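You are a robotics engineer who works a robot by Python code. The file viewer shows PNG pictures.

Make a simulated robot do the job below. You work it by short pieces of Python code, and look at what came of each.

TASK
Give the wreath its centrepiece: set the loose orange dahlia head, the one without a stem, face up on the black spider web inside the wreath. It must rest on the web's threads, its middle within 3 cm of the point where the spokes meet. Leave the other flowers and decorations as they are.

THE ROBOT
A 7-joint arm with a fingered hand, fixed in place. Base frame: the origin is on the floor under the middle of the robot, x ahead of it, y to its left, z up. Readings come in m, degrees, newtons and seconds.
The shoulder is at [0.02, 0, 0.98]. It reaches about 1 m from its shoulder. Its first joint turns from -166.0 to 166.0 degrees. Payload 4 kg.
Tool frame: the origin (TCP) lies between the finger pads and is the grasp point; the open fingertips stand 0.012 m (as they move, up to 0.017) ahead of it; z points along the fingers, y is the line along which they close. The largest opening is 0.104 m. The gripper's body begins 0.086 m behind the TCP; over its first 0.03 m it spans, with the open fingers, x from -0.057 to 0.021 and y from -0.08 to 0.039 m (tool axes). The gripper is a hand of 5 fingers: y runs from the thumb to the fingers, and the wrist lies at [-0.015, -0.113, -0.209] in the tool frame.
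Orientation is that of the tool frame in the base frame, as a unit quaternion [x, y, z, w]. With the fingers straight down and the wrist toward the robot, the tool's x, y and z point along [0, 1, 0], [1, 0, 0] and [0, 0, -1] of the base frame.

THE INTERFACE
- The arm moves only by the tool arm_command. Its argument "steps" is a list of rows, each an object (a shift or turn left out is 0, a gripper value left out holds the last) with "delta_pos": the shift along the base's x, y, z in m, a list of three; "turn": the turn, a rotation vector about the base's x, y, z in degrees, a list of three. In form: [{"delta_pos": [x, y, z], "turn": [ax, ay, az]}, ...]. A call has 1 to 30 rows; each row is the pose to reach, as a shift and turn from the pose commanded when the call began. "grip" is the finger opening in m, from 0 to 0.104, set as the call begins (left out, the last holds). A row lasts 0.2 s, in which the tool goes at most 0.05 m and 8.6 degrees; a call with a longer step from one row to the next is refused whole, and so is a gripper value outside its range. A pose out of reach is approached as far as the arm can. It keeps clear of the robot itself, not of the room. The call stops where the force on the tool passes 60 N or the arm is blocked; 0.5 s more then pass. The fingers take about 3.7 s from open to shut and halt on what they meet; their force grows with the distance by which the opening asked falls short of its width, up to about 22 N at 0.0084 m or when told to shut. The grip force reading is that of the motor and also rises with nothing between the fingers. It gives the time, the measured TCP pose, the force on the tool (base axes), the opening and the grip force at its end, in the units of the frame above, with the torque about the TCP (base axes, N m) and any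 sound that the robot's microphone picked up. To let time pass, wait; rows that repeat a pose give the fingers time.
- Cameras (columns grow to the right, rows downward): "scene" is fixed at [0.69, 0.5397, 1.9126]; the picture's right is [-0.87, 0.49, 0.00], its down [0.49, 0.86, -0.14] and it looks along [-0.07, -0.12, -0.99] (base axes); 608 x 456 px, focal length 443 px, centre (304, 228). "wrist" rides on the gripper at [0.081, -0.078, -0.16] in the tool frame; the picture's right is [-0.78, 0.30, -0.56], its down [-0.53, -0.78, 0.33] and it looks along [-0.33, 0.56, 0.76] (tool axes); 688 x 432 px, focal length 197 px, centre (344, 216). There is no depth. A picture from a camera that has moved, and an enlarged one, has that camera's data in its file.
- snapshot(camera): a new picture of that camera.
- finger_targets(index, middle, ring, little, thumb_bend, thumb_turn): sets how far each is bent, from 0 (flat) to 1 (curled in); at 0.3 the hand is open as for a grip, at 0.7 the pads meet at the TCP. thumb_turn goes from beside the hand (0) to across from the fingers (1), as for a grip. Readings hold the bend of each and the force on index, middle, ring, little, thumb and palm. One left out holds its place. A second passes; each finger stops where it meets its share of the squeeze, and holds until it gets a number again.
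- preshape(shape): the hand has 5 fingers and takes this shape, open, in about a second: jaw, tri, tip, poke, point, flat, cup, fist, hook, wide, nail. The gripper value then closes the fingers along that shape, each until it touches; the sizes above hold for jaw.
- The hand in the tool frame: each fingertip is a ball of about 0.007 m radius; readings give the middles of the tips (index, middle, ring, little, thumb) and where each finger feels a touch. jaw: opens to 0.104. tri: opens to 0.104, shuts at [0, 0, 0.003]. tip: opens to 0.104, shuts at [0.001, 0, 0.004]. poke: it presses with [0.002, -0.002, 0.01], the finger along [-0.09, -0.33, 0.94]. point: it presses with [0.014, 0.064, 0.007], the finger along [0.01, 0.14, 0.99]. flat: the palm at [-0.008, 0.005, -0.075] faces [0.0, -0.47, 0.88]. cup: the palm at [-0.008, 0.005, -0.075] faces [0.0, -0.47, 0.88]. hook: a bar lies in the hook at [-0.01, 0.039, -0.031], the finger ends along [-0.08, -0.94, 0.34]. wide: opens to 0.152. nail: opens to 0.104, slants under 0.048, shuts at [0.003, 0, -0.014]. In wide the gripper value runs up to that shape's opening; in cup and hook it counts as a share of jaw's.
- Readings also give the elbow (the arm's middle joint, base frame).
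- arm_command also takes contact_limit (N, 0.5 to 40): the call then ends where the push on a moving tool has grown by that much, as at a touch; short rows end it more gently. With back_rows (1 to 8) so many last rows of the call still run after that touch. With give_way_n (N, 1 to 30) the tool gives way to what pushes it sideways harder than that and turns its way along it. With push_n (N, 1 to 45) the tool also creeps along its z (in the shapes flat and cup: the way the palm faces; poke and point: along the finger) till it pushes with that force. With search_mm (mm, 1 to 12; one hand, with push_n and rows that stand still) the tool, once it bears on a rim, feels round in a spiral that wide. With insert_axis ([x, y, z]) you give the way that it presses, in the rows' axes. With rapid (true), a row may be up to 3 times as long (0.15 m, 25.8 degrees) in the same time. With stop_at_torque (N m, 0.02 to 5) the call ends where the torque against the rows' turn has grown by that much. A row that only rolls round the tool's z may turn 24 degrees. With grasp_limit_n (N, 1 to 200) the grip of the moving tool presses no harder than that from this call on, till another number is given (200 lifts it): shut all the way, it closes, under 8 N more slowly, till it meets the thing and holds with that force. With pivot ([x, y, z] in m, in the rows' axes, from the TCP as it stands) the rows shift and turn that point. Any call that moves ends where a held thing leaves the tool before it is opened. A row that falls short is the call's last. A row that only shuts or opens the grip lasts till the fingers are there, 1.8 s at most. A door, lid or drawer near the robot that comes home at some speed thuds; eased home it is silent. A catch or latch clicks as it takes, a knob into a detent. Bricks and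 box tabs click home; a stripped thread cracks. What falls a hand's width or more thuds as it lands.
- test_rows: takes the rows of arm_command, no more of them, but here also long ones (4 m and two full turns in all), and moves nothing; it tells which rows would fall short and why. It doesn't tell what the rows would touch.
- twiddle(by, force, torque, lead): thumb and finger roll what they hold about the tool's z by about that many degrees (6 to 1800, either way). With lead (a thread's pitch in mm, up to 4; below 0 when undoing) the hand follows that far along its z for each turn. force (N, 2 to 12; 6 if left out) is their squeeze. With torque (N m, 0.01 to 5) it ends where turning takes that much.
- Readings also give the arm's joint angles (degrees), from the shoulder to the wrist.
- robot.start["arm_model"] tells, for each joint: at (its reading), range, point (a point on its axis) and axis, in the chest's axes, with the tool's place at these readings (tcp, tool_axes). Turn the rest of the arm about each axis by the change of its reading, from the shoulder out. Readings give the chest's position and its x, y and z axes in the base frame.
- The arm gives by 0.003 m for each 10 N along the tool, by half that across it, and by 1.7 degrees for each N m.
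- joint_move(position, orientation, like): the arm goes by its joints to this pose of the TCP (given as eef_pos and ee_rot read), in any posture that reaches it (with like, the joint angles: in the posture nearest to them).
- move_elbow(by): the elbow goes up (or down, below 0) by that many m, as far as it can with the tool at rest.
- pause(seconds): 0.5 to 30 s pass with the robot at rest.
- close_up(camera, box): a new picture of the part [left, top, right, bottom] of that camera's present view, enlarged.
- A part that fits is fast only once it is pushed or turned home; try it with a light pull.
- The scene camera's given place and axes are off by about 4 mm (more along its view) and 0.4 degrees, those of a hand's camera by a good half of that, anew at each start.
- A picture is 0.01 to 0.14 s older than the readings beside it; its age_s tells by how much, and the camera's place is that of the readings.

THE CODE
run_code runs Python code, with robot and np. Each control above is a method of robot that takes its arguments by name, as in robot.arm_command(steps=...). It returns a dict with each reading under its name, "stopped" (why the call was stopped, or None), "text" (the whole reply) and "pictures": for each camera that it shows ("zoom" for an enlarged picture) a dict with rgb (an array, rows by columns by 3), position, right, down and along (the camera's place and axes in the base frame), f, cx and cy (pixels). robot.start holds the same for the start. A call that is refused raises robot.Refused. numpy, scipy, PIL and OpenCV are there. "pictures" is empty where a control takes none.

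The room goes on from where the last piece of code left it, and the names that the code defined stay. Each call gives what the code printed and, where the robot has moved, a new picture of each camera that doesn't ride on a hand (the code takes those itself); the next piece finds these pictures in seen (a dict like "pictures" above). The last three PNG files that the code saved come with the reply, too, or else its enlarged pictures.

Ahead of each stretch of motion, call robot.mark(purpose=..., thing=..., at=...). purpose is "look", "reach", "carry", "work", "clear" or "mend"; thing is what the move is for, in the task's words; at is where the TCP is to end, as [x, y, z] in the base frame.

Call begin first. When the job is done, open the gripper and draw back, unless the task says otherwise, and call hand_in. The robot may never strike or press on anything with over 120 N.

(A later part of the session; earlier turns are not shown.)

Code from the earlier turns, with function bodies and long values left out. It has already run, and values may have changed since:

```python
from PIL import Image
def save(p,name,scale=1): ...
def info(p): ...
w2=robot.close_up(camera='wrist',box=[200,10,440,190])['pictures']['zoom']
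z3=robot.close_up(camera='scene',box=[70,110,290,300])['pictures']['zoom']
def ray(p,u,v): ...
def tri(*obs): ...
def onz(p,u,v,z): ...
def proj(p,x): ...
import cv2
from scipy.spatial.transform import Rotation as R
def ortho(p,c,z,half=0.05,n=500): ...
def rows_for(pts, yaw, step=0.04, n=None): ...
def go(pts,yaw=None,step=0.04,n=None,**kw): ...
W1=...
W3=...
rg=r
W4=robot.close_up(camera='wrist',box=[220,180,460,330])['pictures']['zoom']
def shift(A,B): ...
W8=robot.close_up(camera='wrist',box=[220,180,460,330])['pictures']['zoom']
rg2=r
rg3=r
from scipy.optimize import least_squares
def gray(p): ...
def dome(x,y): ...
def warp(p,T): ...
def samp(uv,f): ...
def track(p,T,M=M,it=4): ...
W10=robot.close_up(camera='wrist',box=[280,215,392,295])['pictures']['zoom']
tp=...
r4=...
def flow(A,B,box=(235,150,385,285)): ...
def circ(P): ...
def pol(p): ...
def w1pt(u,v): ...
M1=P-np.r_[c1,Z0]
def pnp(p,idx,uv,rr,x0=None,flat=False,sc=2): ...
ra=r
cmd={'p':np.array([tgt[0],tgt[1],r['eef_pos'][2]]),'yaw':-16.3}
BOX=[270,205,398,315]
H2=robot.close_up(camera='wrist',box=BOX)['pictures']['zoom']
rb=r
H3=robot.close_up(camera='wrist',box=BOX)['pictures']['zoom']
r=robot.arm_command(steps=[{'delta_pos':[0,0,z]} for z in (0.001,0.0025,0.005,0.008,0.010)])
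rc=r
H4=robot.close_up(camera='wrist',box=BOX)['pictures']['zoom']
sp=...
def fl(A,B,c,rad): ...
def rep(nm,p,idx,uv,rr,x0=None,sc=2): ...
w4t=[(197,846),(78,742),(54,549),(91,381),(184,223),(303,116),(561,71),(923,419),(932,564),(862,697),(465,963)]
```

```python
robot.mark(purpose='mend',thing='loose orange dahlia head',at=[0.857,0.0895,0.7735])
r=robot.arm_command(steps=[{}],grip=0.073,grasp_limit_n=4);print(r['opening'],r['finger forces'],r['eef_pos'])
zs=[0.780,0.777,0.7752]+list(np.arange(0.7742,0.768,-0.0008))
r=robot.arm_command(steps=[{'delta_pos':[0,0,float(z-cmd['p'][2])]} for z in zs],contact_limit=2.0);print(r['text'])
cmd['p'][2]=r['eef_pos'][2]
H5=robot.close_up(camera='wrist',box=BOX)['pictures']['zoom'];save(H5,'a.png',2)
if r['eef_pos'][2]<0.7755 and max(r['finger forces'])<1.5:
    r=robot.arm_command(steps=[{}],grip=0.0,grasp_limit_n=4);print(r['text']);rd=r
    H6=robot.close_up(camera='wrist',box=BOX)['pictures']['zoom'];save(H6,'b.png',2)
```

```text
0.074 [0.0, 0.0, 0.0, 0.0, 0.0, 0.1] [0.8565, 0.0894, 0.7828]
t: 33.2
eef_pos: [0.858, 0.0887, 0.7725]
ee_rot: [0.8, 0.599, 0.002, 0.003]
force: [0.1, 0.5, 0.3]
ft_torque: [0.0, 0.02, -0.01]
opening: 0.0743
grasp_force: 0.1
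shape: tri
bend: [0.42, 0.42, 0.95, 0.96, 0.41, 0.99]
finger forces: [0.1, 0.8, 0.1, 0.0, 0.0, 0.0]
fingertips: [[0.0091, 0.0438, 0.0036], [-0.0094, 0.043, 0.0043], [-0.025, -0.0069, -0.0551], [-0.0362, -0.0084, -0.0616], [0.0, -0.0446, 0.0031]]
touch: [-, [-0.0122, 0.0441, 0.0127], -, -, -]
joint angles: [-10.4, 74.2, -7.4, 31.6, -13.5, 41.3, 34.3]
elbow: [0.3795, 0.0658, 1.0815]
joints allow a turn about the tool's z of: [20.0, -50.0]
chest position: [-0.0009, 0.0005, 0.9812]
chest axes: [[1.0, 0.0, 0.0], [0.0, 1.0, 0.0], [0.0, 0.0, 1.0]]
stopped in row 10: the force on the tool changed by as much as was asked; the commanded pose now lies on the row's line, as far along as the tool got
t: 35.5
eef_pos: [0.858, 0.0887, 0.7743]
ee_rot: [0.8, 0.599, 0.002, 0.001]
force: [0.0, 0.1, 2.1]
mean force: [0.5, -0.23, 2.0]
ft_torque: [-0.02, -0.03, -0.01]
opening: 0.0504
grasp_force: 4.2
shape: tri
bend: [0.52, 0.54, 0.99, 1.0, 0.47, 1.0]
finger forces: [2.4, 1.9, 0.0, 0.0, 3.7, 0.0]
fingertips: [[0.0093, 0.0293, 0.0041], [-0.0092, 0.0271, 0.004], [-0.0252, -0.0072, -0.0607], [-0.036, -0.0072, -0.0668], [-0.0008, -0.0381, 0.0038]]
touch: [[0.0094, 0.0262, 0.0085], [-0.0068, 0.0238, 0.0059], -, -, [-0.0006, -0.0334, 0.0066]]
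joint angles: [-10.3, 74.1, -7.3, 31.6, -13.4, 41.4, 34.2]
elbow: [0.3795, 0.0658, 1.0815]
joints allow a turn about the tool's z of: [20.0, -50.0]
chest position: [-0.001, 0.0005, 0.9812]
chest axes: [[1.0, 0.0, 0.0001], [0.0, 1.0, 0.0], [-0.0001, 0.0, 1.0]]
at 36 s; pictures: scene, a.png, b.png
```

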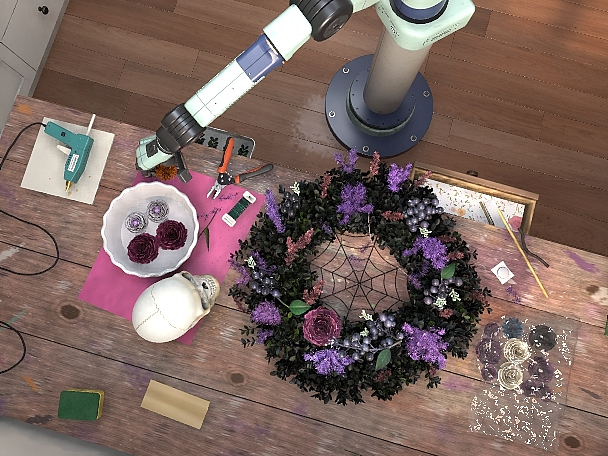

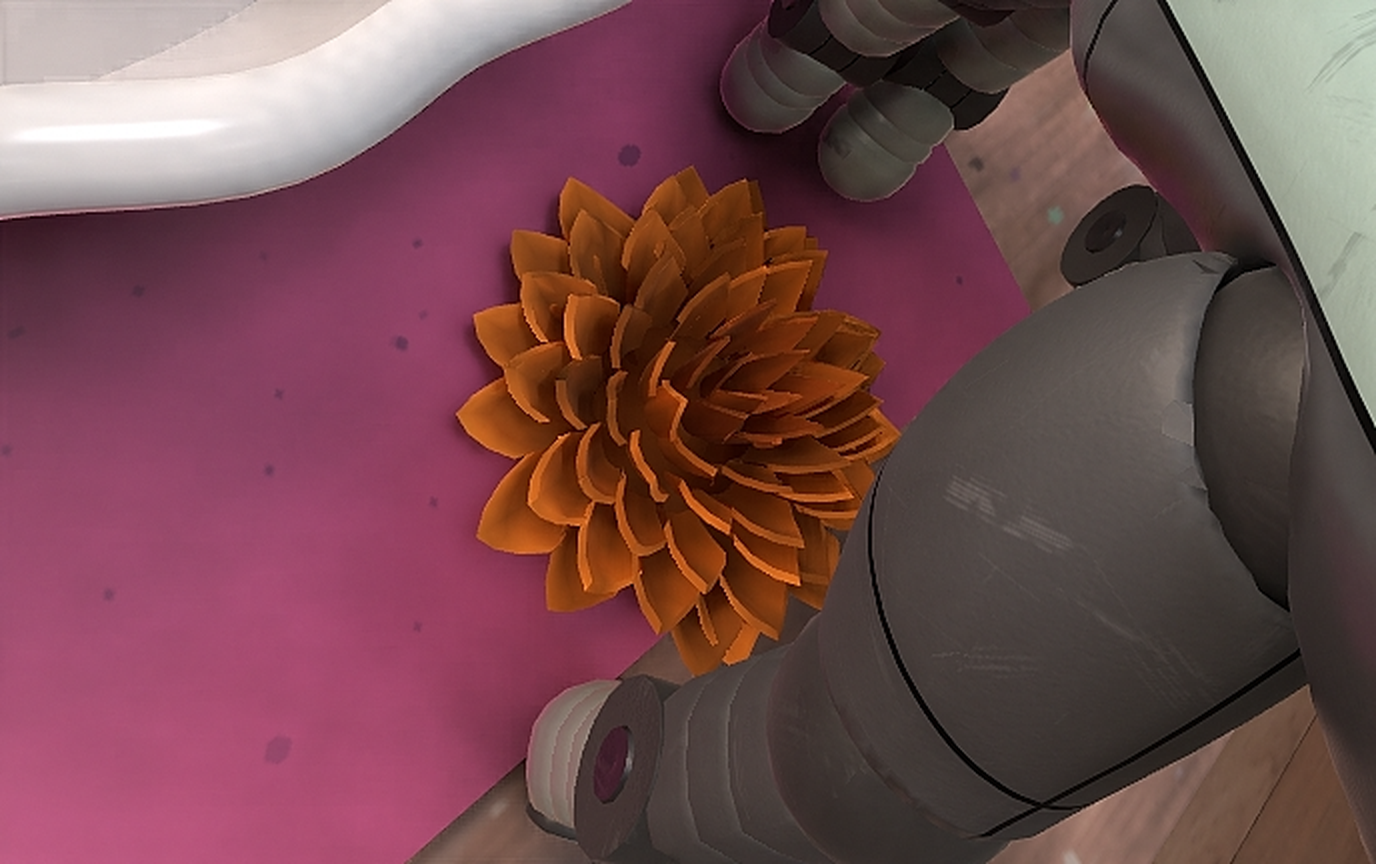

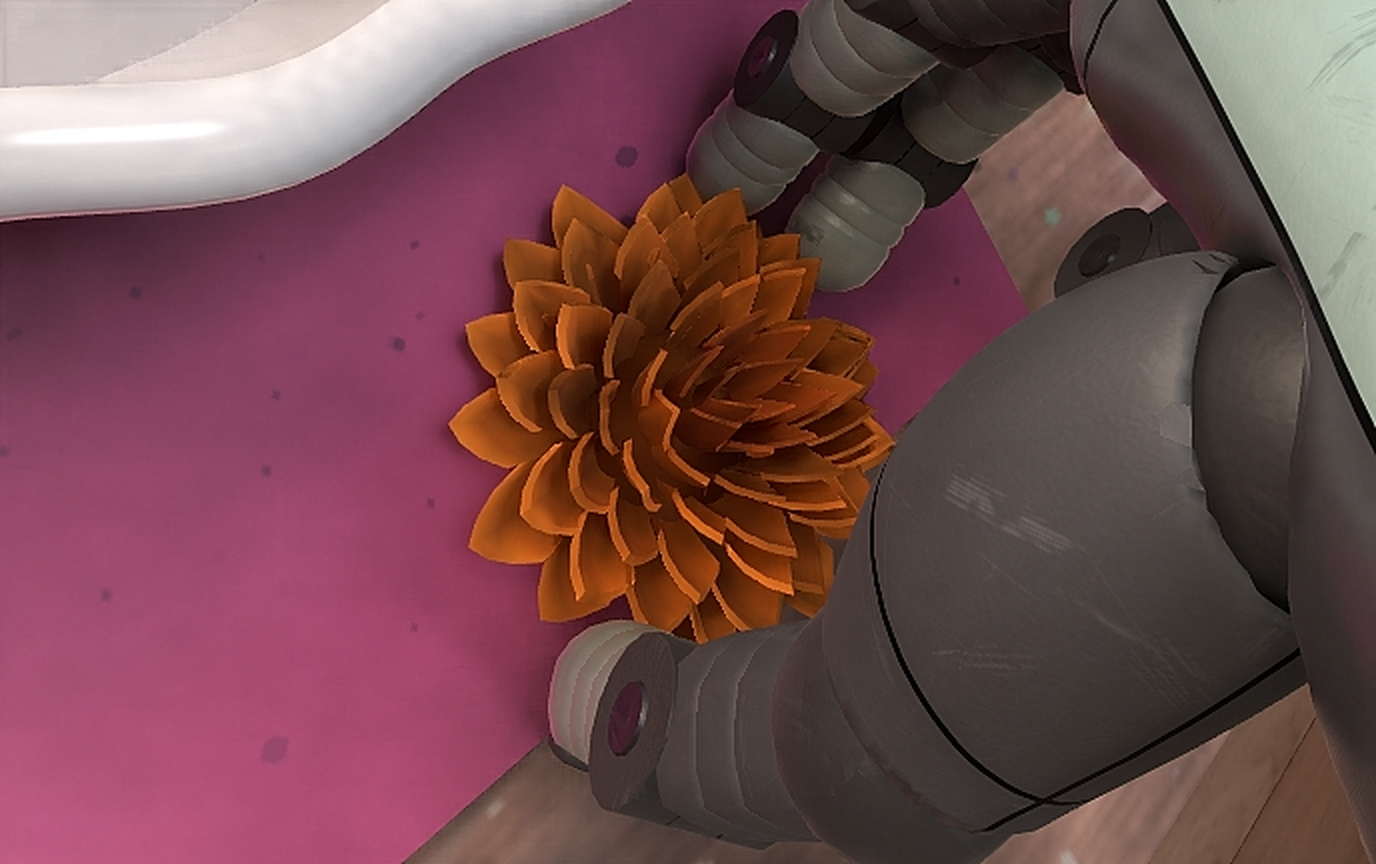

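```python
robot.mark(purpose='carry',thing='loose orange dahlia head',at=[0.561,0.598,0.81])
r=robot.arm_command(steps=[{'delta_pos':[0,0,z]} for z in (0.0006,0.0012,0.0015,0.0018,0.006,0.011)]);print(r['text']);re_=r
cmd['p']=np.array(r['eef_pos']) if r['stopped'] else cmd['p']+[0,0,0.011]
H7=robot.close_up(camera='wrist',box=BOX)['pictures']['zoom'];save(H7,'a.png',2)
sp=[('index',(378,72),16),('fl near index',(350,130),16),('middle',(428,108),16),('fl near middle',(385,158),16),('fl left',(262,205),16),('fl right',(405,215),16),('fl near thumb',(322,285),16),('thumb',(310,350),20)]
for nm,c_,rad in sp: print(nm,fl(H6,H7,c_,rad))
```

```text
t: 37.3
eef_pos: [0.8589, 0.0879, 0.7849]
ee_rot: [0.8, 0.599, 0.002, 0.001]
force: [0.0, -0.2, 1.3]
ft_torque: [0.0, 0.05, -0.01]
opening: 0.041
grasp_force: 4.0
shape: tri
bend: [0.56, 0.57, 1.0, 1.0, 0.52, 1.0]
finger forces: [1.5, 1.4, 0.0, 0.0, 2.4, 0.0]
fingertips: [[0.0093, 0.0247, 0.0034], [-0.0094, 0.0244, 0.0039], [-0.0249, -0.0054, -0.062], [-0.0371, -0.006, -0.0679], [-0.0014, -0.032, 0.0031]]
touch: [[0.0084, 0.0206, 0.0065], [-0.0046, 0.0214, 0.0097], -, -, [0.0002, -0.027, 0.0074]]
joint angles: [-10.2, 73.5, -7.1, 31.2, -13.3, 42.4, 33.7]
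elbow: [0.3813, 0.0659, 1.0861]
joints allow a turn about the tool's z of: [20.0, -50.0]
chest position: [-0.0009, 0.0005, 0.9812]
chest axes: [[1.0, 0.0, 0.0], [0.0, 1.0, 0.0], [0.0, 0.0, 1.0]]
index [-3.99  8.33]
fl near index [ 18.23 -18.71]
middle [-4.49 13.28]
fl near middle [-4.46 19.11]
fl left [  9.8 -40.2]
fl right [-2.85 -6.63]
fl near thumb [ -1.69 -17.74]
thumb [  7.88 -14.52]
at 37 s; pictures: scene, a.png
```

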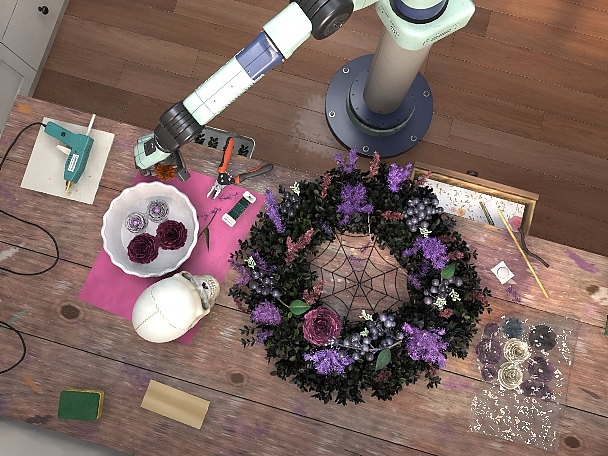

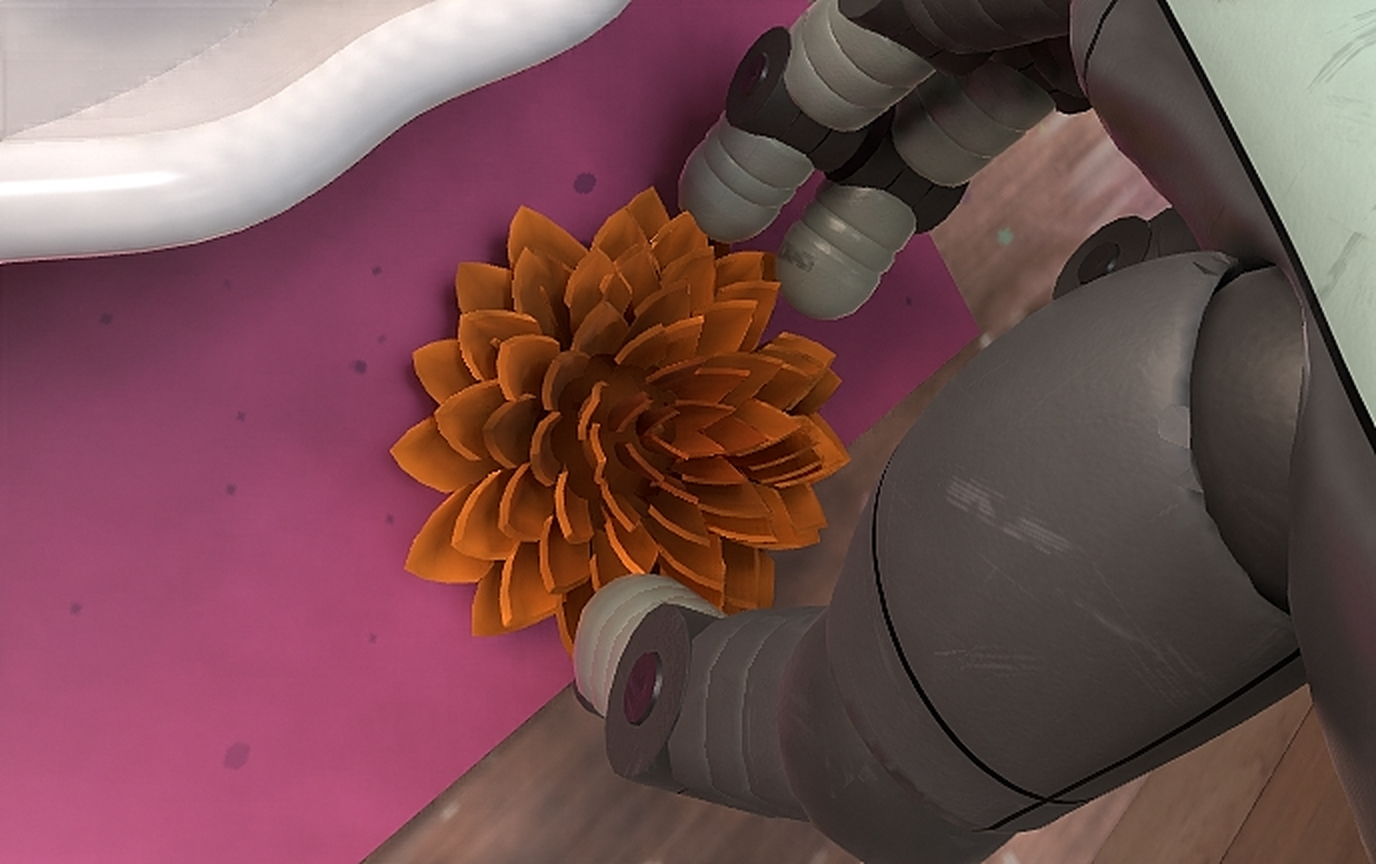

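```python
rep('H6',H6,[0,1,2,3,4,5,6,10],[(541,621),(468,547),(448,426),(466,325),(505,239),(563,184),(686,174),(893,441)],rd)
rep('H7',H7,[0,1,2,3,4,5,6,9,10,11],[(473,635),(404,567),(389,452),(413,351),(458,262),(523,205),(652,186),(843,382),(851,459),(826,527)],re_)
w6=robot.snapshot(camera='wrist')['pictures']['wrist']
w7=robot.close_up(camera='wrist',box=[150,280,392,432])['pictures']['zoom'];save(w7,'a.png',2)
def grid(im,c,half):
    im=im.copy();n=im.shape[0];k=(n-1)/(2*half)
    for g in np.arange(-1,2,0.05):
        u=int(round((g-c[0]+half)*k));v=int(round((c[1]+half-g)*k))
        if 0<=u<n: cv2.line(im,(u,0),(u,n),(0,255,255),1);cv2.putText(im,'%.2f'%g,(u+2,12),0,0.4,(255,255,0),1)
        if 0<=v<n: cv2.line(im,(0,v),(n,v),(0,255,255),1);cv2.putText(im,'%.2f'%g,(2,v-2),0,0.4,(255,255,0),1)
    return im
cc=(0.81,0.09)
Image.fromarray(np.hstack([grid(ortho(p,cc,0.759,0.13,520),cc,0.13) for p in (z3,w2,W1)])).save('b.png')
for u,v in[(330,786),(700,776),(900,769),(1150,761)]: print('w2',onz(w2,u/2,v/2,0.759).round(4))
for u,v in[(300,55),(560,125),(760,180)]: print('scene',onz(z3,u/2,v/2,0.759).round(4))
```

```text
H6 rot [ 0.  -2.3 -3.2] pos [0.8531 0.0904 0.7586] rim ctr in tool [ 0.0001 -0.0054  0.0084] rms 1.01
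   0 ball r 0.0361 h 0.0103 az 2 | touch r 0.0329 h 0.0060  F 2.4
   1 ball r 0.0340 h 0.0106 az -29 | touch r 0.0301 h 0.0088  F 1.9
   4 ball r 0.0325 h 0.0130 az 168 | touch r 0.0279 h 0.0100  F 3.7
H7 rot [ -3.4 -12.3  -2.4] pos [0.8546 0.0912 0.7614] rim ctr in tool [ 0.0019 -0.0068  0.0163] rms 1.75
   0 ball r 0.0343 h 0.0131 az -2 | touch r 0.0296 h 0.0110  F 1.5
   1 ball r 0.0350 h 0.0126 az -33 | touch r 0.0296 h 0.0076  F 1.4
   4 ball r 0.0220 h 0.0257 az 175 | touch r 0.0179 h 0.0204  F 2.4
w2 [0.614  0.1943 0.759 ]
w2 [0.7371 0.0694 0.759 ]
w2 [ 0.841  -0.0345  0.759 ]
w2 [ 1.0439 -0.2383  0.759 ]
scene [ 0.9133 -0.1075  0.759 ]
scene [0.8035 0.0015 0.759 ]
scene [0.7202 0.0853 0.759 ]
at 37 s; pictures: a.png, b.png
```

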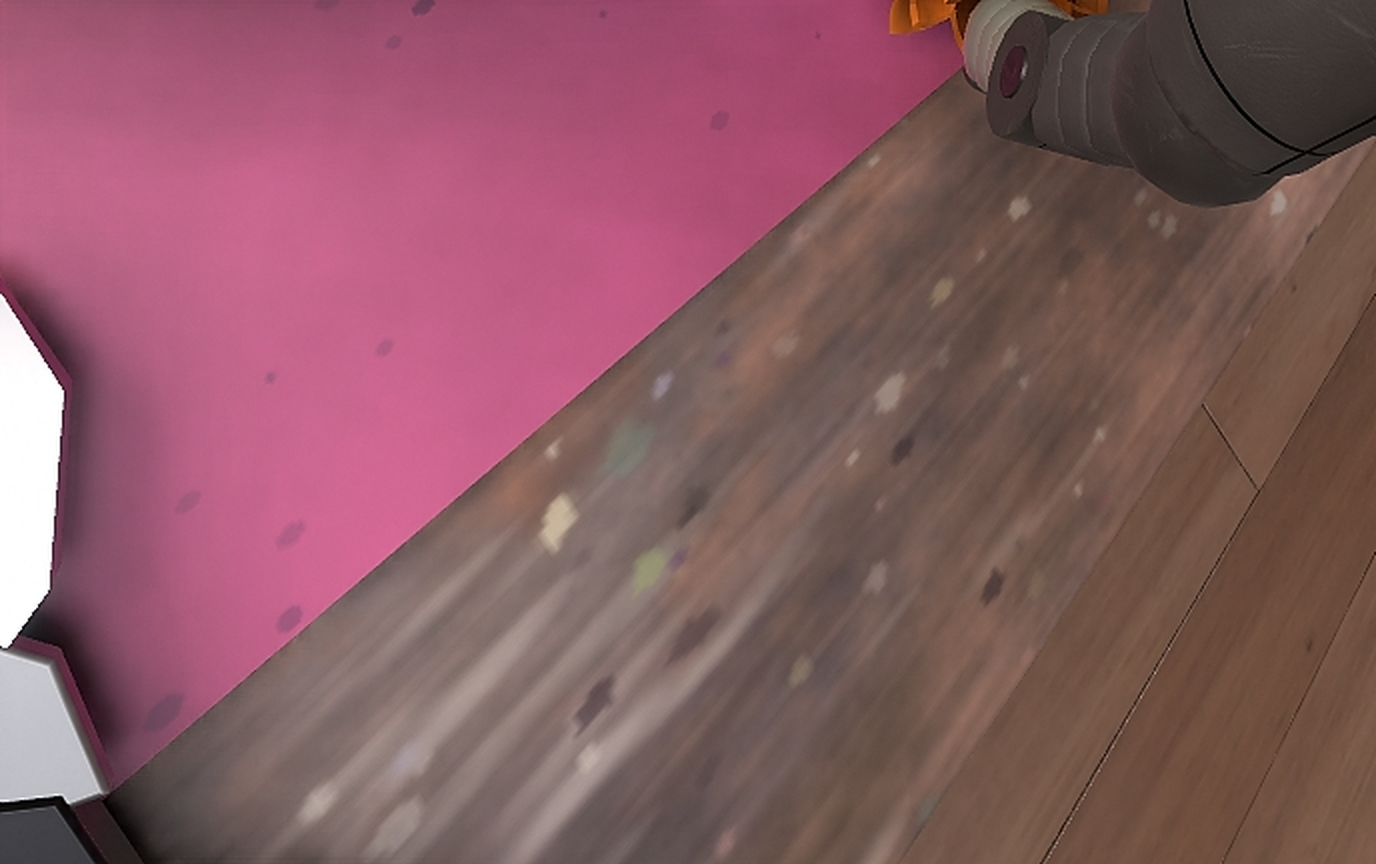

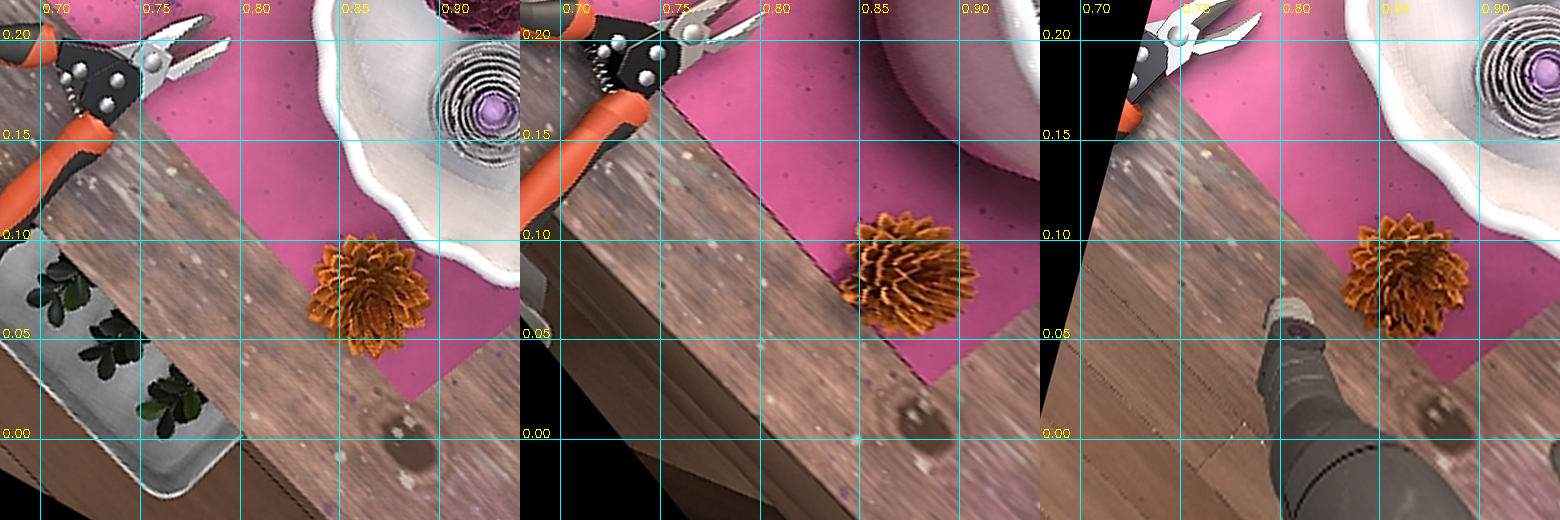

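```python
for u,v in[(905,860),(1050,632),(1203,403),(1365,150)]: q=onz(w7,u/2,v/2,0.759);print('edge',q.round(4),q[0]+q[1])
robot.mark(purpose='mend',thing='loose orange dahlia head',at=[0.782,0.062,0.776])
r=robot.arm_command(steps=[{}],grip=0.073);print(r['text']);rf=r
H8=robot.close_up(camera='wrist',box=BOX)['pictures']['zoom'];save(H8,'a.png',2)
def rimfit(p,z,c0):
    o=ortho(p,c0,z,0.05,500).astype(int)
    m=((o[...,0]>1.5*o[...,1])&(o[...,1]>1.8*o[...,2])&(o[...,0]>45)).astype('uint8')
    m=cv2.morphologyEx(m,cv2.MORPH_CLOSE,np.ones((5,5)))
    cs,_=cv2.findContours(m,cv2.RETR_EXTERNAL,cv2.CHAIN_APPROX_NONE);c_=max(cs,key=cv2.contourArea)
    (u,v),rad=cv2.minEnclosingCircle(c_);k=0.1/499
    return np.array([c0[0]-0.05+u*k,c0[1]+0.05-v*k,z]),rad*k
F0,rad=rimfit(H8,0.767,(0.855,0.09));print(F0,rad,R.from_quat(r['ee_rot']).inv().apply(F0-r['eef_pos']),cmd)
```

```text
edge [0.7223 0.0869 0.759 ] 0.8092678338728518
edge [0.7442 0.0661 0.759 ] 0.8102709787832088
edge [0.7727 0.0372 0.759 ] 0.8098868144837653
edge [ 0.8163 -0.0051  0.759 ] 0.8112472325654712
t: 38.6
eef_pos: [0.8588, 0.0879, 0.7833]
ee_rot: [0.8, 0.599, 0.001, 0.002]
force: [-0.4, -0.2, 0.6]
mean force: [0.01, 0.16, 0.62]
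ft_torque: [-0.01, 0.02, 0.03]
opening: 0.0741
grasp_force: 0.1
shape: tri
bend: [0.42, 0.42, 0.95, 0.97, 0.41, 0.99]
finger forces: [0.0, 0.0, 0.0, 0.0, 0.0, 0.0]
fingertips: [[0.009, 0.0444, 0.0042], [-0.0087, 0.0443, 0.0034], [-0.0255, -0.0072, -0.0555], [-0.0355, -0.0077, -0.0622], [-0.0001, -0.0447, 0.0037]]
joint angles: [-10.2, 73.5, -7.1, 31.2, -13.3, 42.3, 33.7]
elbow: [0.3813, 0.0646, 1.0876]
joints allow a turn about the tool's z of: [20.0, -50.0]
chest position: [-0.0009, 0.0005, 0.9812]
chest axes: [[1.0, 0.0, 0.0], [0.0, 1.0, 0.0], [0.0, 0.0, 1.0]]
[0.8535606  0.09110844 0.767     ] 0.03283450751600858 [ 0.00161656 -0.00600247  0.01627244] {'p': array([0.8566, 0.0894, 0.7835]), 'yaw': -16.3}
at 39 s; pictures: scene, a.png
```

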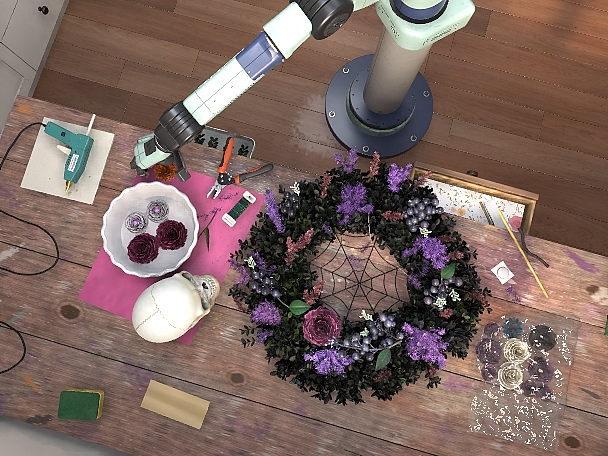

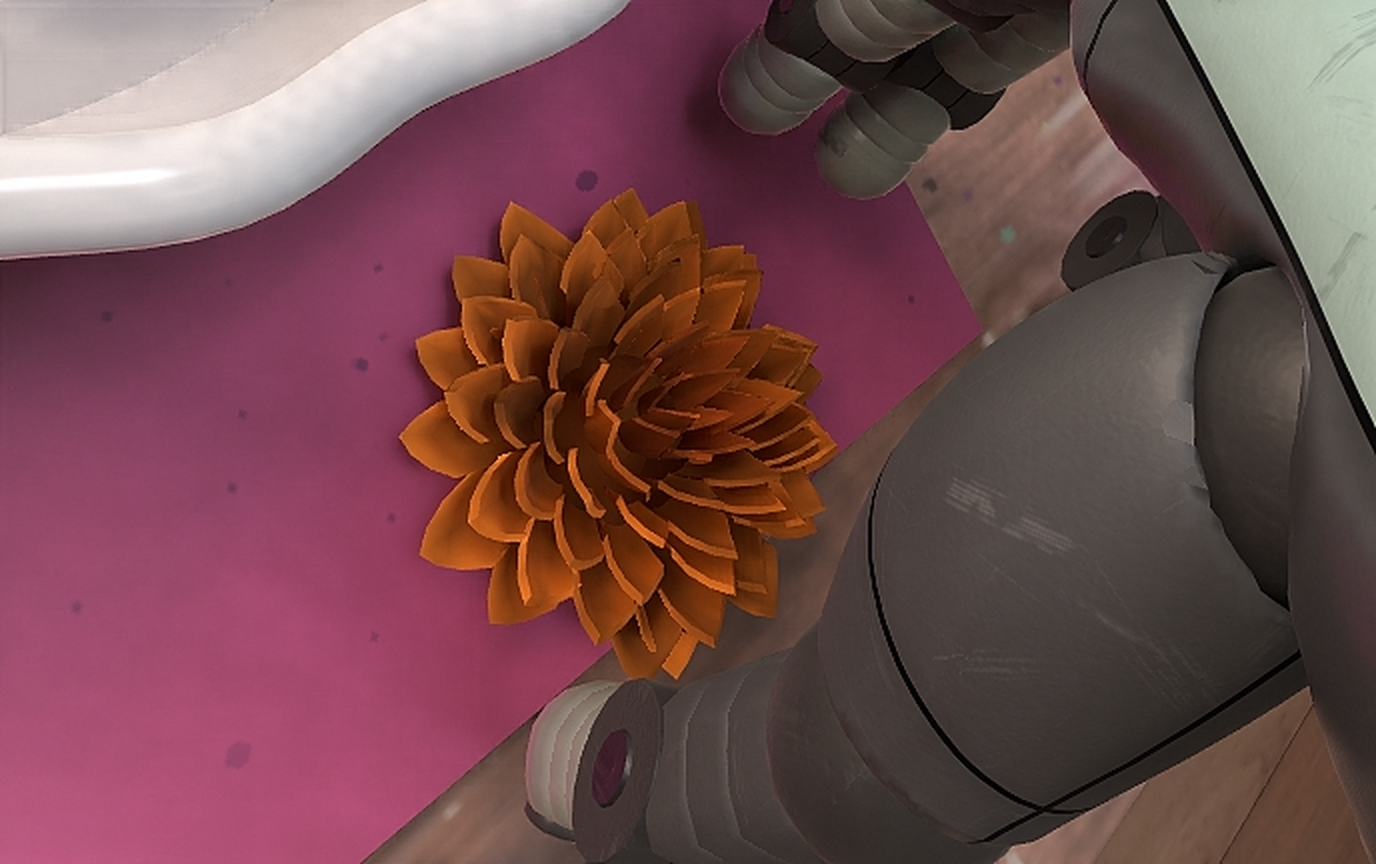

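```python
def u2(a): return np.array([np.cos(np.radians(a)),np.sin(np.radians(a))])
def arc(L,N=12,y0=-16.3,y1=32):
    F=F0[:2].copy();o=[]
    v=np.ones(N);v[-1]=0.4;v[-2]=0.8;f=np.r_[0,np.cumsum(v)/v.sum()]
    for a,b in zip(f[:-1],f[1:]):
        ym=y0+(y1-y0)*(a+b)/2;F=F+L*(b-a)*u2(ym+180+7);yw=y0+(y1-y0)*b
        o.append((F-0.008*u2(yw),yw,F.copy()))
    return o
L=0.07
for _ in range(5):
    o=arc(L);ins=(o[-1][2].sum()-0.809)/2**.5;L+=(ins-0.034)/0.85
print(L,ins)
yd=u2(-16.3)
path=[(np.r_[F0[:2]+0.001*yd,0.781],-16.3),(np.r_[F0[:2]-0.003*yd,0.7768],-16.3),(np.r_[F0[:2]-0.008*yd,0.7757],-16.3)]+[(np.r_[p,0.7757],yw) for p,yw,F in o]
steps=[{'delta_pos':[float(q) for q in p-cmd['p']],'turn':[0,0,float(yw-cmd['yaw'])]} for p,yw in path]
for p,yw in path:
    k_=p[:2]+0.06*u2(yw)+0.018*u2(yw+90);print(p.round(4),round(yw),'bowl gap',round(np.hypot(*(k_-[0.945,0.229]))-0.12,3))
t=robot.test_rows(steps=steps)['text'];print(t)
if t.startswith('every'):
    robot.mark(purpose='mend',thing='loose orange dahlia head',at=[float(q) for q in path[-1][0]])
    r=robot.arm_command(steps=steps,contact_limit=4);print(r['text'])
    if not r['stopped']: cmd={'p':path[-1][0].copy(),'yaw':path[-1][1]}
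    H9=robot.close_up(camera='wrist',box=[240,195,420,345])['pictures']['zoom'];save(H9,'a.png',2)
    F1,rad=rimfit(H9,0.7665,o[-1][2]);print(F1,rad,R.from_quat(r['ee_rot']).inv().apply(F1-r['eef_pos']),(F1[:2].sum()-0.809)/2**.5)
```

```text
0.0737712429556812 0.03400000007313612
[0.8545 0.0908 0.781 ] -16 bowl gap 0.021
[0.8507 0.092  0.7768] -16 bowl gap 0.02
[0.8459 0.0934 0.7757] -16 bowl gap 0.02
[0.8392 0.0936 0.7757] -12 bowl gap 0.017
[0.8325 0.0933 0.7757] -8 bowl gap 0.016
[0.8259 0.0926 0.7757] -3 bowl gap 0.015
[0.8193 0.0913 0.7757] 1 bowl gap 0.016
[0.8129 0.0895 0.7757] 5 bowl gap 0.018
[0.8066 0.0873 0.7757] 10 bowl gap 0.021
[0.8004 0.0846 0.7757] 14 bowl gap 0.024
[0.7945 0.0814 0.7757] 18 bowl gap 0.029
[0.7889 0.0778 0.7757] 23 bowl gap 0.035
[0.7836 0.0738 0.7757] 27 bowl gap 0.041
[0.7795 0.0703 0.7757] 30 bowl gap 0.047
[0.7775 0.0685 0.7757] 32 bowl gap 0.05
every row is in reach
fingertips at the last pose, as now bent (base frame): [[0.81, 0.099, 0.772], [0.82, 0.084, 0.772], [0.785, 0.043, 0.831], [0.79, 0.033, 0.838], [0.74, 0.044, 0.772]]
t: 42.8
eef_pos: [0.7775, 0.0679, 0.7762]
ee_rot: [0.486, 0.874, 0.0, 0.002]
force: [1.1, 0.0, -0.7]
ft_torque: [-0.04, 0.03, -0.01]
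opening: 0.0743
grasp_force: 0.1
shape: tri
bend: [0.42, 0.41, 0.95, 0.96, 0.41, 0.99]
finger forces: [0.0, 0.0, 0.1, 0.0, 0.1, 0.0]
fingertips: [[0.009, 0.0444, 0.0042], [-0.0087, 0.0443, 0.0034], [-0.0255, -0.0072, -0.0555], [-0.0355, -0.0077, -0.0622], [-0.0001, -0.0447, 0.0037]]
joint angles: [15.4, 65.3, 33.0, 56.6, -12.9, 31.8, -31.3]
elbow: [0.355, -0.0904, 1.1372]
joints allow a turn about the tool's z of: [120.0, -50.0]
chest position: [-0.0009, 0.0005, 0.9812]
chest axes: [[1.0, 0.0, 0.0], [0.0, 1.0, 0.0], [0.0, 0.0, 1.0]]
[0.7863092  0.07153151 0.7665    ] 0.033196792143858025 [-0.00152931  0.00938038  0.00972366] 0.03453559850765709
at 43 s; pictures: scene, a.png
```

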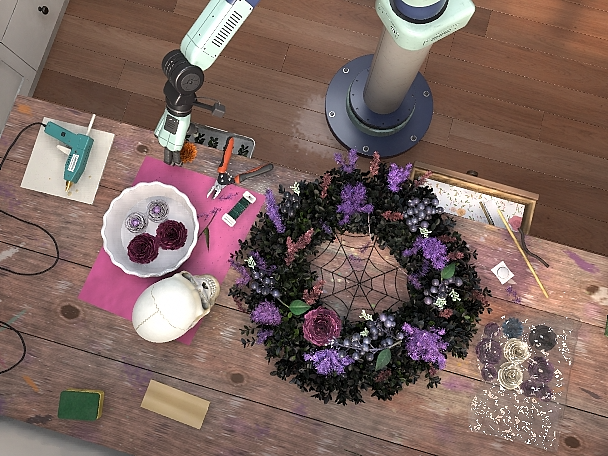

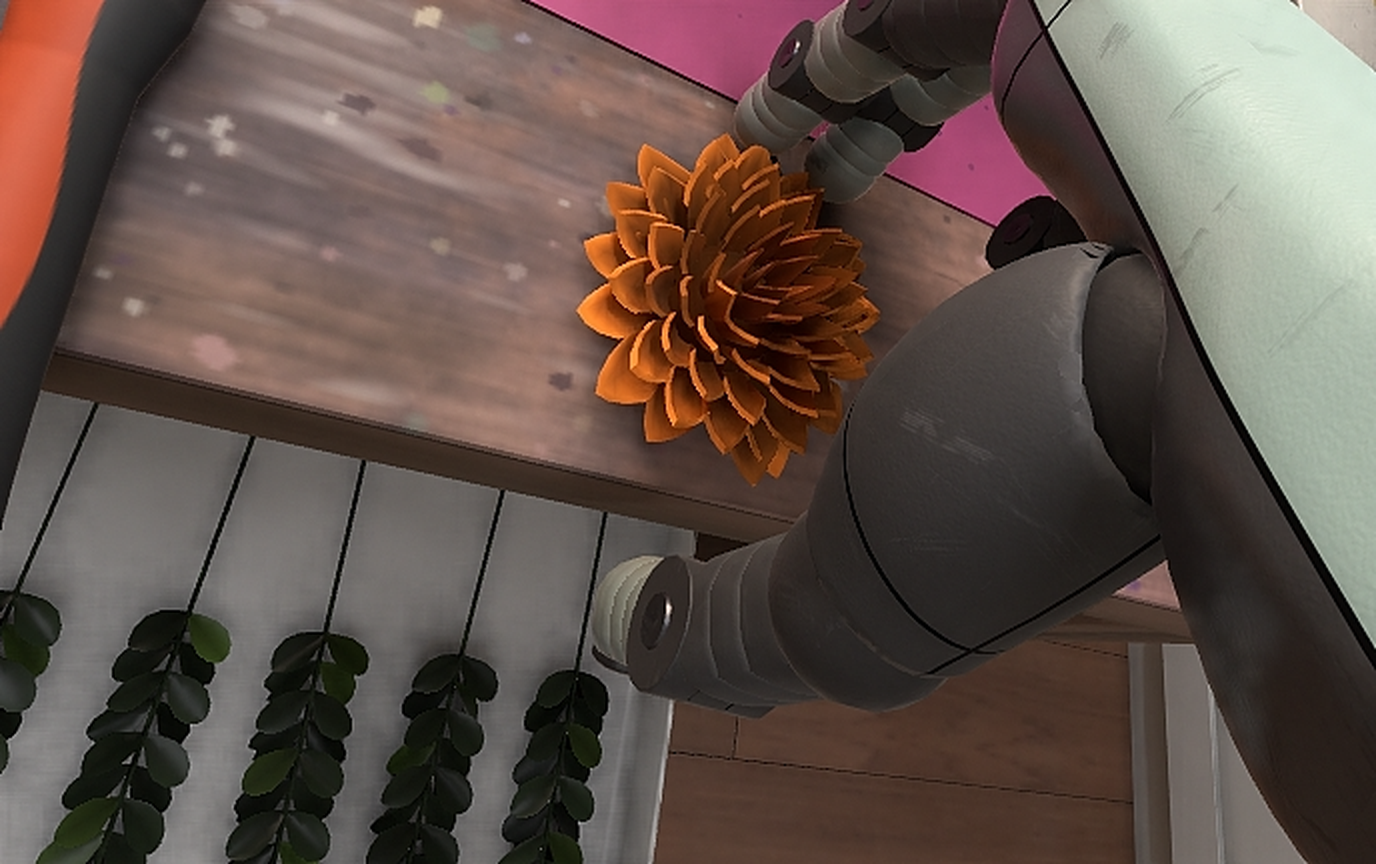

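```python
for u,v in[(55,350),(650,487),(790,520)]: q=onz(H9,u/2,v/2,0.759);print('edge',q.round(4),q[0]+q[1])
ax2=np.array([np.sin(np.radians(32)),-np.cos(np.radians(32)),0])*5.7
dz=-0.005
robot.mark(purpose='reach',thing='loose orange dahlia head',at=[0.7775,0.0685,0.7707])
steps=[{'delta_pos':[0,0,a*dz],'turn':[float(q) for q in a*ax2]} for a in (0.4,0.8,1,1,1,1,1,1,1)]
r=robot.arm_command(steps=steps,grip=0.0,grasp_limit_n=4);print(r['text']);rh=r
cmd['p'][2]+=dz
H10=robot.close_up(camera='wrist',box=BOX)['pictures']['zoom'];save(H10,'a.png',2)
save(robot.close_up(camera='scene',box=[150,122,230,182])['pictures']['zoom'],'b.png',2)
```

```text
edge [0.6925 0.1178 0.759 ] 0.8103030364250136
edge [0.7569 0.0536 0.759 ] 0.8105532514101501
edge [0.7775 0.0329 0.759 ] 0.8104499582618561
t: 45.1
eef_pos: [0.7779, 0.0671, 0.7696]
ee_rot: [0.484, 0.874, 0.045, 0.025]
force: [-0.4, 0.4, 1.7]
mean force: [-0.18, -0.15, 0.34]
ft_torque: [0.01, 0.01, 0.01]
opening: 0.0388
grasp_force: 3.8
shape: tri
bend: [0.55, 0.57, 0.99, 0.99, 0.53, 1.0]
finger forces: [2.3, 2.6, 0.0, 0.0, 5.4, 0.0]
fingertips: [[0.008, 0.027, 0.0032], [-0.009, 0.0229, 0.005], [-0.0248, -0.0065, -0.0612], [-0.0361, -0.0085, -0.0662], [0.0005, -0.0298, 0.0031]]
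touch: [[0.0071, 0.0212, 0.0047], [-0.0073, 0.0185, 0.0055], -, -, [0.0018, -0.031, -0.0174]]
joint angles: [19.4, 65.7, 37.0, 61.7, -12.0, 23.8, -35.1]
elbow: [0.346, -0.1123, 1.1366]
joints allow a turn about the tool's z of: [130.0, -50.0]
chest position: [-0.0009, 0.0005, 0.9812]
chest axes: [[1.0, 0.0, 0.0], [0.0, 1.0, 0.0], [0.0, 0.0, 1.0]]
at 45 s; pictures: scene, a.png, b.png
```

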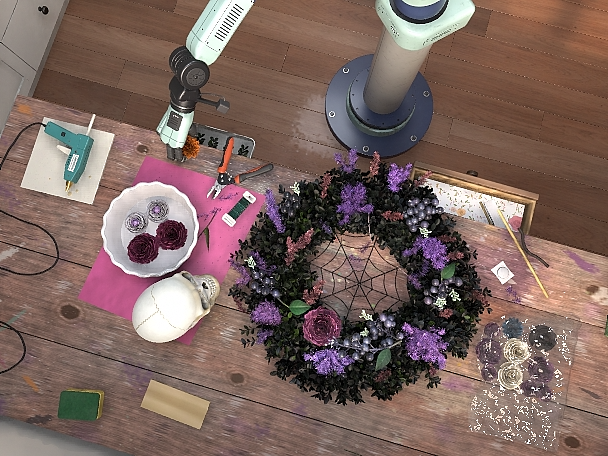

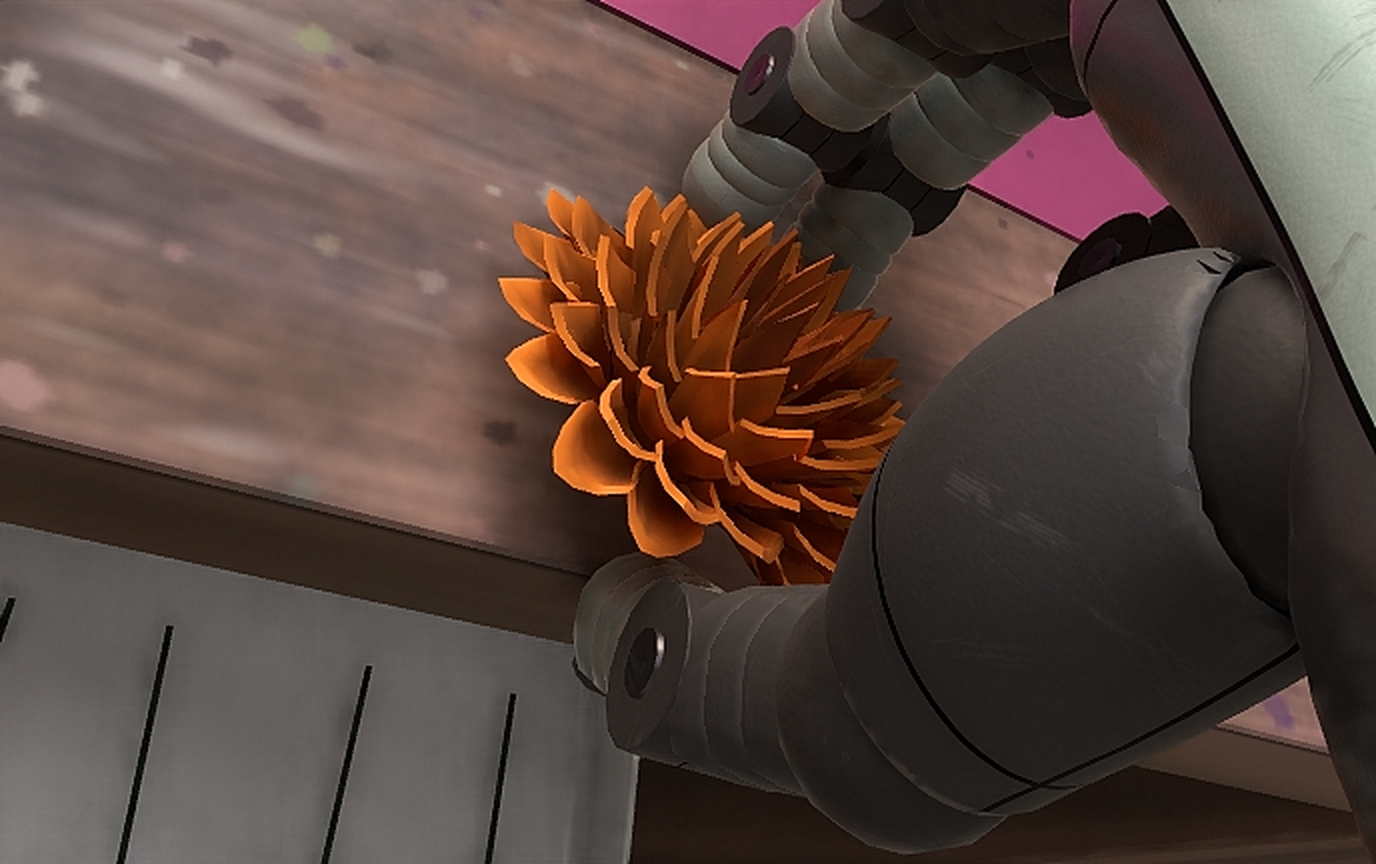

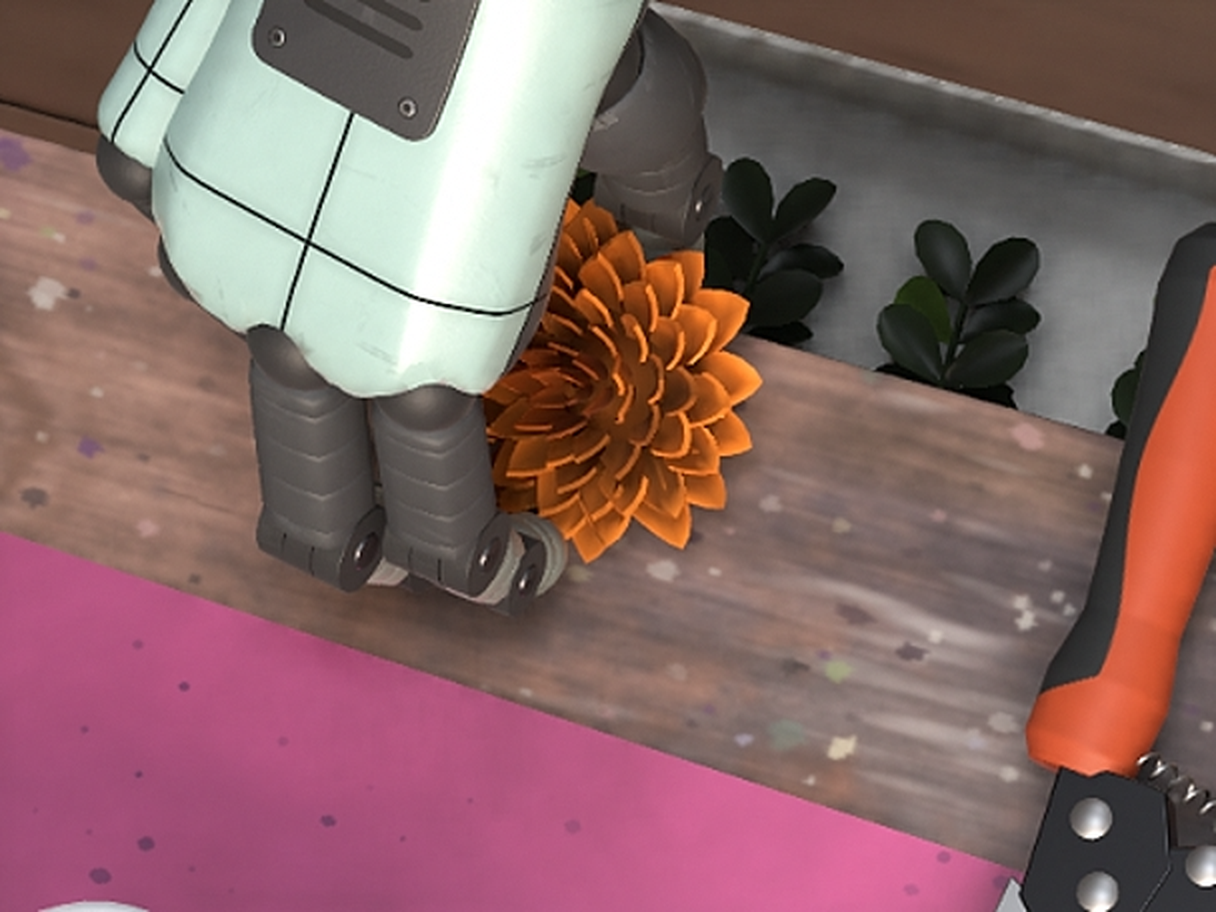

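```python
Rg=(R.from_rotvec(np.radians(-ax2/5.7*22))*R.from_euler('z',40,degrees=True)).as_rotvec()
rep('H10',H10,[0,1,2,3,4,5],[(660,556),(560,470),(505,360),(498,279),(514,222),(551,188)],rh,x0=list(Rg)+[0.773,0.064,0.768])
rep('H9',H9,[0,1,2,3,4,5,6,10,14],[(646,442),(594,392),(575,312),(583,241),(607,182),(642,142),(726,133),(880,314),(753,487)],{'eef_pos':[0.7775,0.0679,0.7762],'ee_rot':[0.486,0.874,0,0.002],'fingertips':rf['fingertips']},x0=[0,0,.7,.786,.0715,.76])
zz=robot.close_up(camera='scene',box=[150,122,230,182])['pictures']['zoom']
# joint fit with the scene picture (free offset there)
idx=[0,1,2,3,4,5];uvw=np.array([(660,556),(560,470),(505,360),(498,279),(514,222),(551,188)])/2
idx2=[0,1,2,3,4,5,6,14];uvs=np.array([(702,251),(750,301),(762,381),(751,448),(724,508),(684,548),(586,562),(588,198)])/2
def res(x):
    Rr=R.from_rotvec(x[:3]);return np.r_[(proj(H10,Rr.apply(M1[idx])+x[3:6])-uvw).ravel(),(proj(zz,Rr.apply(M1[idx2])+x[3:6])+x[6:]-uvs).ravel()]
s=least_squares(res,list(Rg)+[0.773,0.064,0.768,0,0],x_scale=[1,1,1,.03,.03,.03,100,100],loss='soft_l1')
Rf=R.from_rotvec(s.x[:3]);t=s.x[3:6];Rt=R.from_quat(rh['ee_rot'])
print('axis world',Rf.apply([0,0,1]).round(2),'tool',Rt.inv().apply(Rf.apply([0,0,1])).round(2),'pos',t.round(4),Rt.inv().apply(t-rh['eef_pos']).round(4),s.x[6:],np.abs(s.fun).mean())
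for i in (0,1,4):
    for key in('fingertips','touch'):
        q=Rf.inv().apply(Rt.apply(rh[key][i])+rh['eef_pos']-t);print(i,key,round(np.hypot(*q[:2]),4),round(q[2],4),round(np.degrees(np.arctan2(q[1],q[0]))))
print('rim z',(Rf.apply(M1)+t)[:,2].round(4))
```

```text
H10 rot [-8.5 26.8 39.5] pos [0.7612 0.0649 0.78  ] rim ctr in tool [ 0.0073 -0.0102 -0.018 ] rms 0.89
   0 ball r 0.0428 h 0.0101 az -7 | touch r 0.0387 h 0.0056  F 2.3
   1 ball r 0.0435 h 0.0055 az -30 | touch r 0.0396 h 0.0028  F 2.6
   4 ball r 0.0073 h -0.0214 az -138 | touch r 0.0177 h -0.0049  F 5.4
H9 rot [ 0.2 -1.  47.9] pos [0.7863 0.0729 0.76  ] rim ctr in tool [-0.0004  0.0099  0.009 ] rms 0.69
   0 ball r 0.0358 h 0.0115 az -1
   1 ball r 0.0354 h 0.0124 az -30
   4 ball r 0.0546 h 0.0134 az 164
axis world [0.36 0.27 0.89] tool [ 0.04  0.54 -0.84] pos [0.7627 0.0652 0.7778] [ 0.0064 -0.0129 -0.0096] [-19.28204763   1.69986388] 0.796323648124627
0 fingertips 0.0406 0.0108 -7
0 touch 0.0365 0.0064 -8
1 fingertips 0.0412 0.0064 -31
1 touch 0.0373 0.0037 -31
4 fingertips 0.009 -0.02 -154
4 touch 0.0199 -0.0034 -176
rim z [0.7974 0.7952 0.7898 0.7845 0.779  0.7747 0.7705 0.7695 0.7712 0.7771
 0.7817 0.787  0.7925 0.7974 0.7985]
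at 45 s; pictures: 098_zoom.png
```

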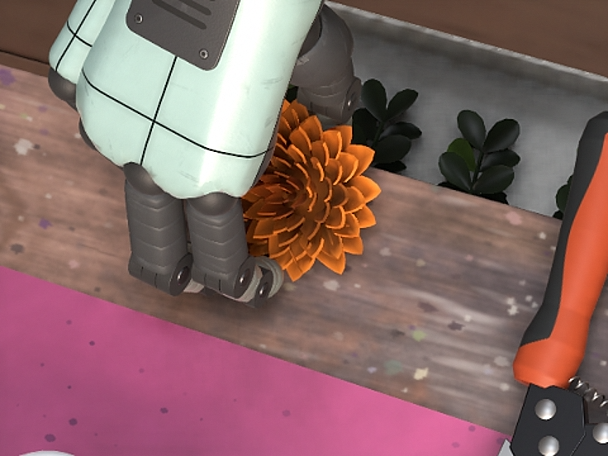

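```python
robot.mark(purpose='carry',thing='loose orange dahlia head',at=[0.561,0.598,0.81])
r=go([cmd['p']+[0,0,0.010]],n=3);ri=r
H11=robot.close_up(camera='wrist',box=BOX)['pictures']['zoom'];save(H11,'a.png',2)
sp=[('index',(374,78),14),('fl near index',(345,125),14),('middle',(430,110),12),('fl near middle',(400,160),14),('fl left',(285,165),16),('fl right',(410,215),16),('fl near thumb',(335,240),16),('thumb',(322,330),20)]
for nm,c_,rad in sp: print(nm,fl(H10,H11,c_,rad))
```

```text
t: 46.3
eef_pos: [0.7786, 0.0683, 0.7801]
ee_rot: [0.484, 0.874, 0.044, 0.025]
force: [0.4, 0.3, 0.9]
ft_torque: [0.04, 0.01, -0.01]
opening: 0.0312
grasp_force: 0.1
shape: tri
bend: [0.6, 0.62, 1.0, 1.0, 0.57, 1.0]
finger forces: [0.0, 0.0, 0.0, 0.0, 0.0, 0.1]
fingertips: [[0.009, 0.0198, 0.0032], [-0.0094, 0.0184, 0.0021], [-0.0247, -0.0057, -0.0619], [-0.0359, -0.0056, -0.068], [0.0002, -0.022, 0.002]]
joint angles: [19.3, 64.9, 37.0, 61.7, -11.8, 24.5, -34.7]
elbow: [0.3442, -0.1156, 1.1402]
joints allow a turn about the tool's z of: [120.0, -50.0]
chest position: [-0.0009, 0.0005, 0.9812]
chest axes: [[1.0, 0.0, 0.0], [0.0, 1.0, 0.0], [0.0, 0.0, 1.0]]
index [-6.12 12.23]
fl near index [2.36 3.89]
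middle [-2.55 11.77]
fl near middle [-8.76  3.4 ]
fl left [-16.62 -23.6 ]
fl right [-15.44   6.18]
fl near thumb [-0.9   4.13]
thumb [  7.64 -23.28]
at 46 s; pictures: scene, a.png
```

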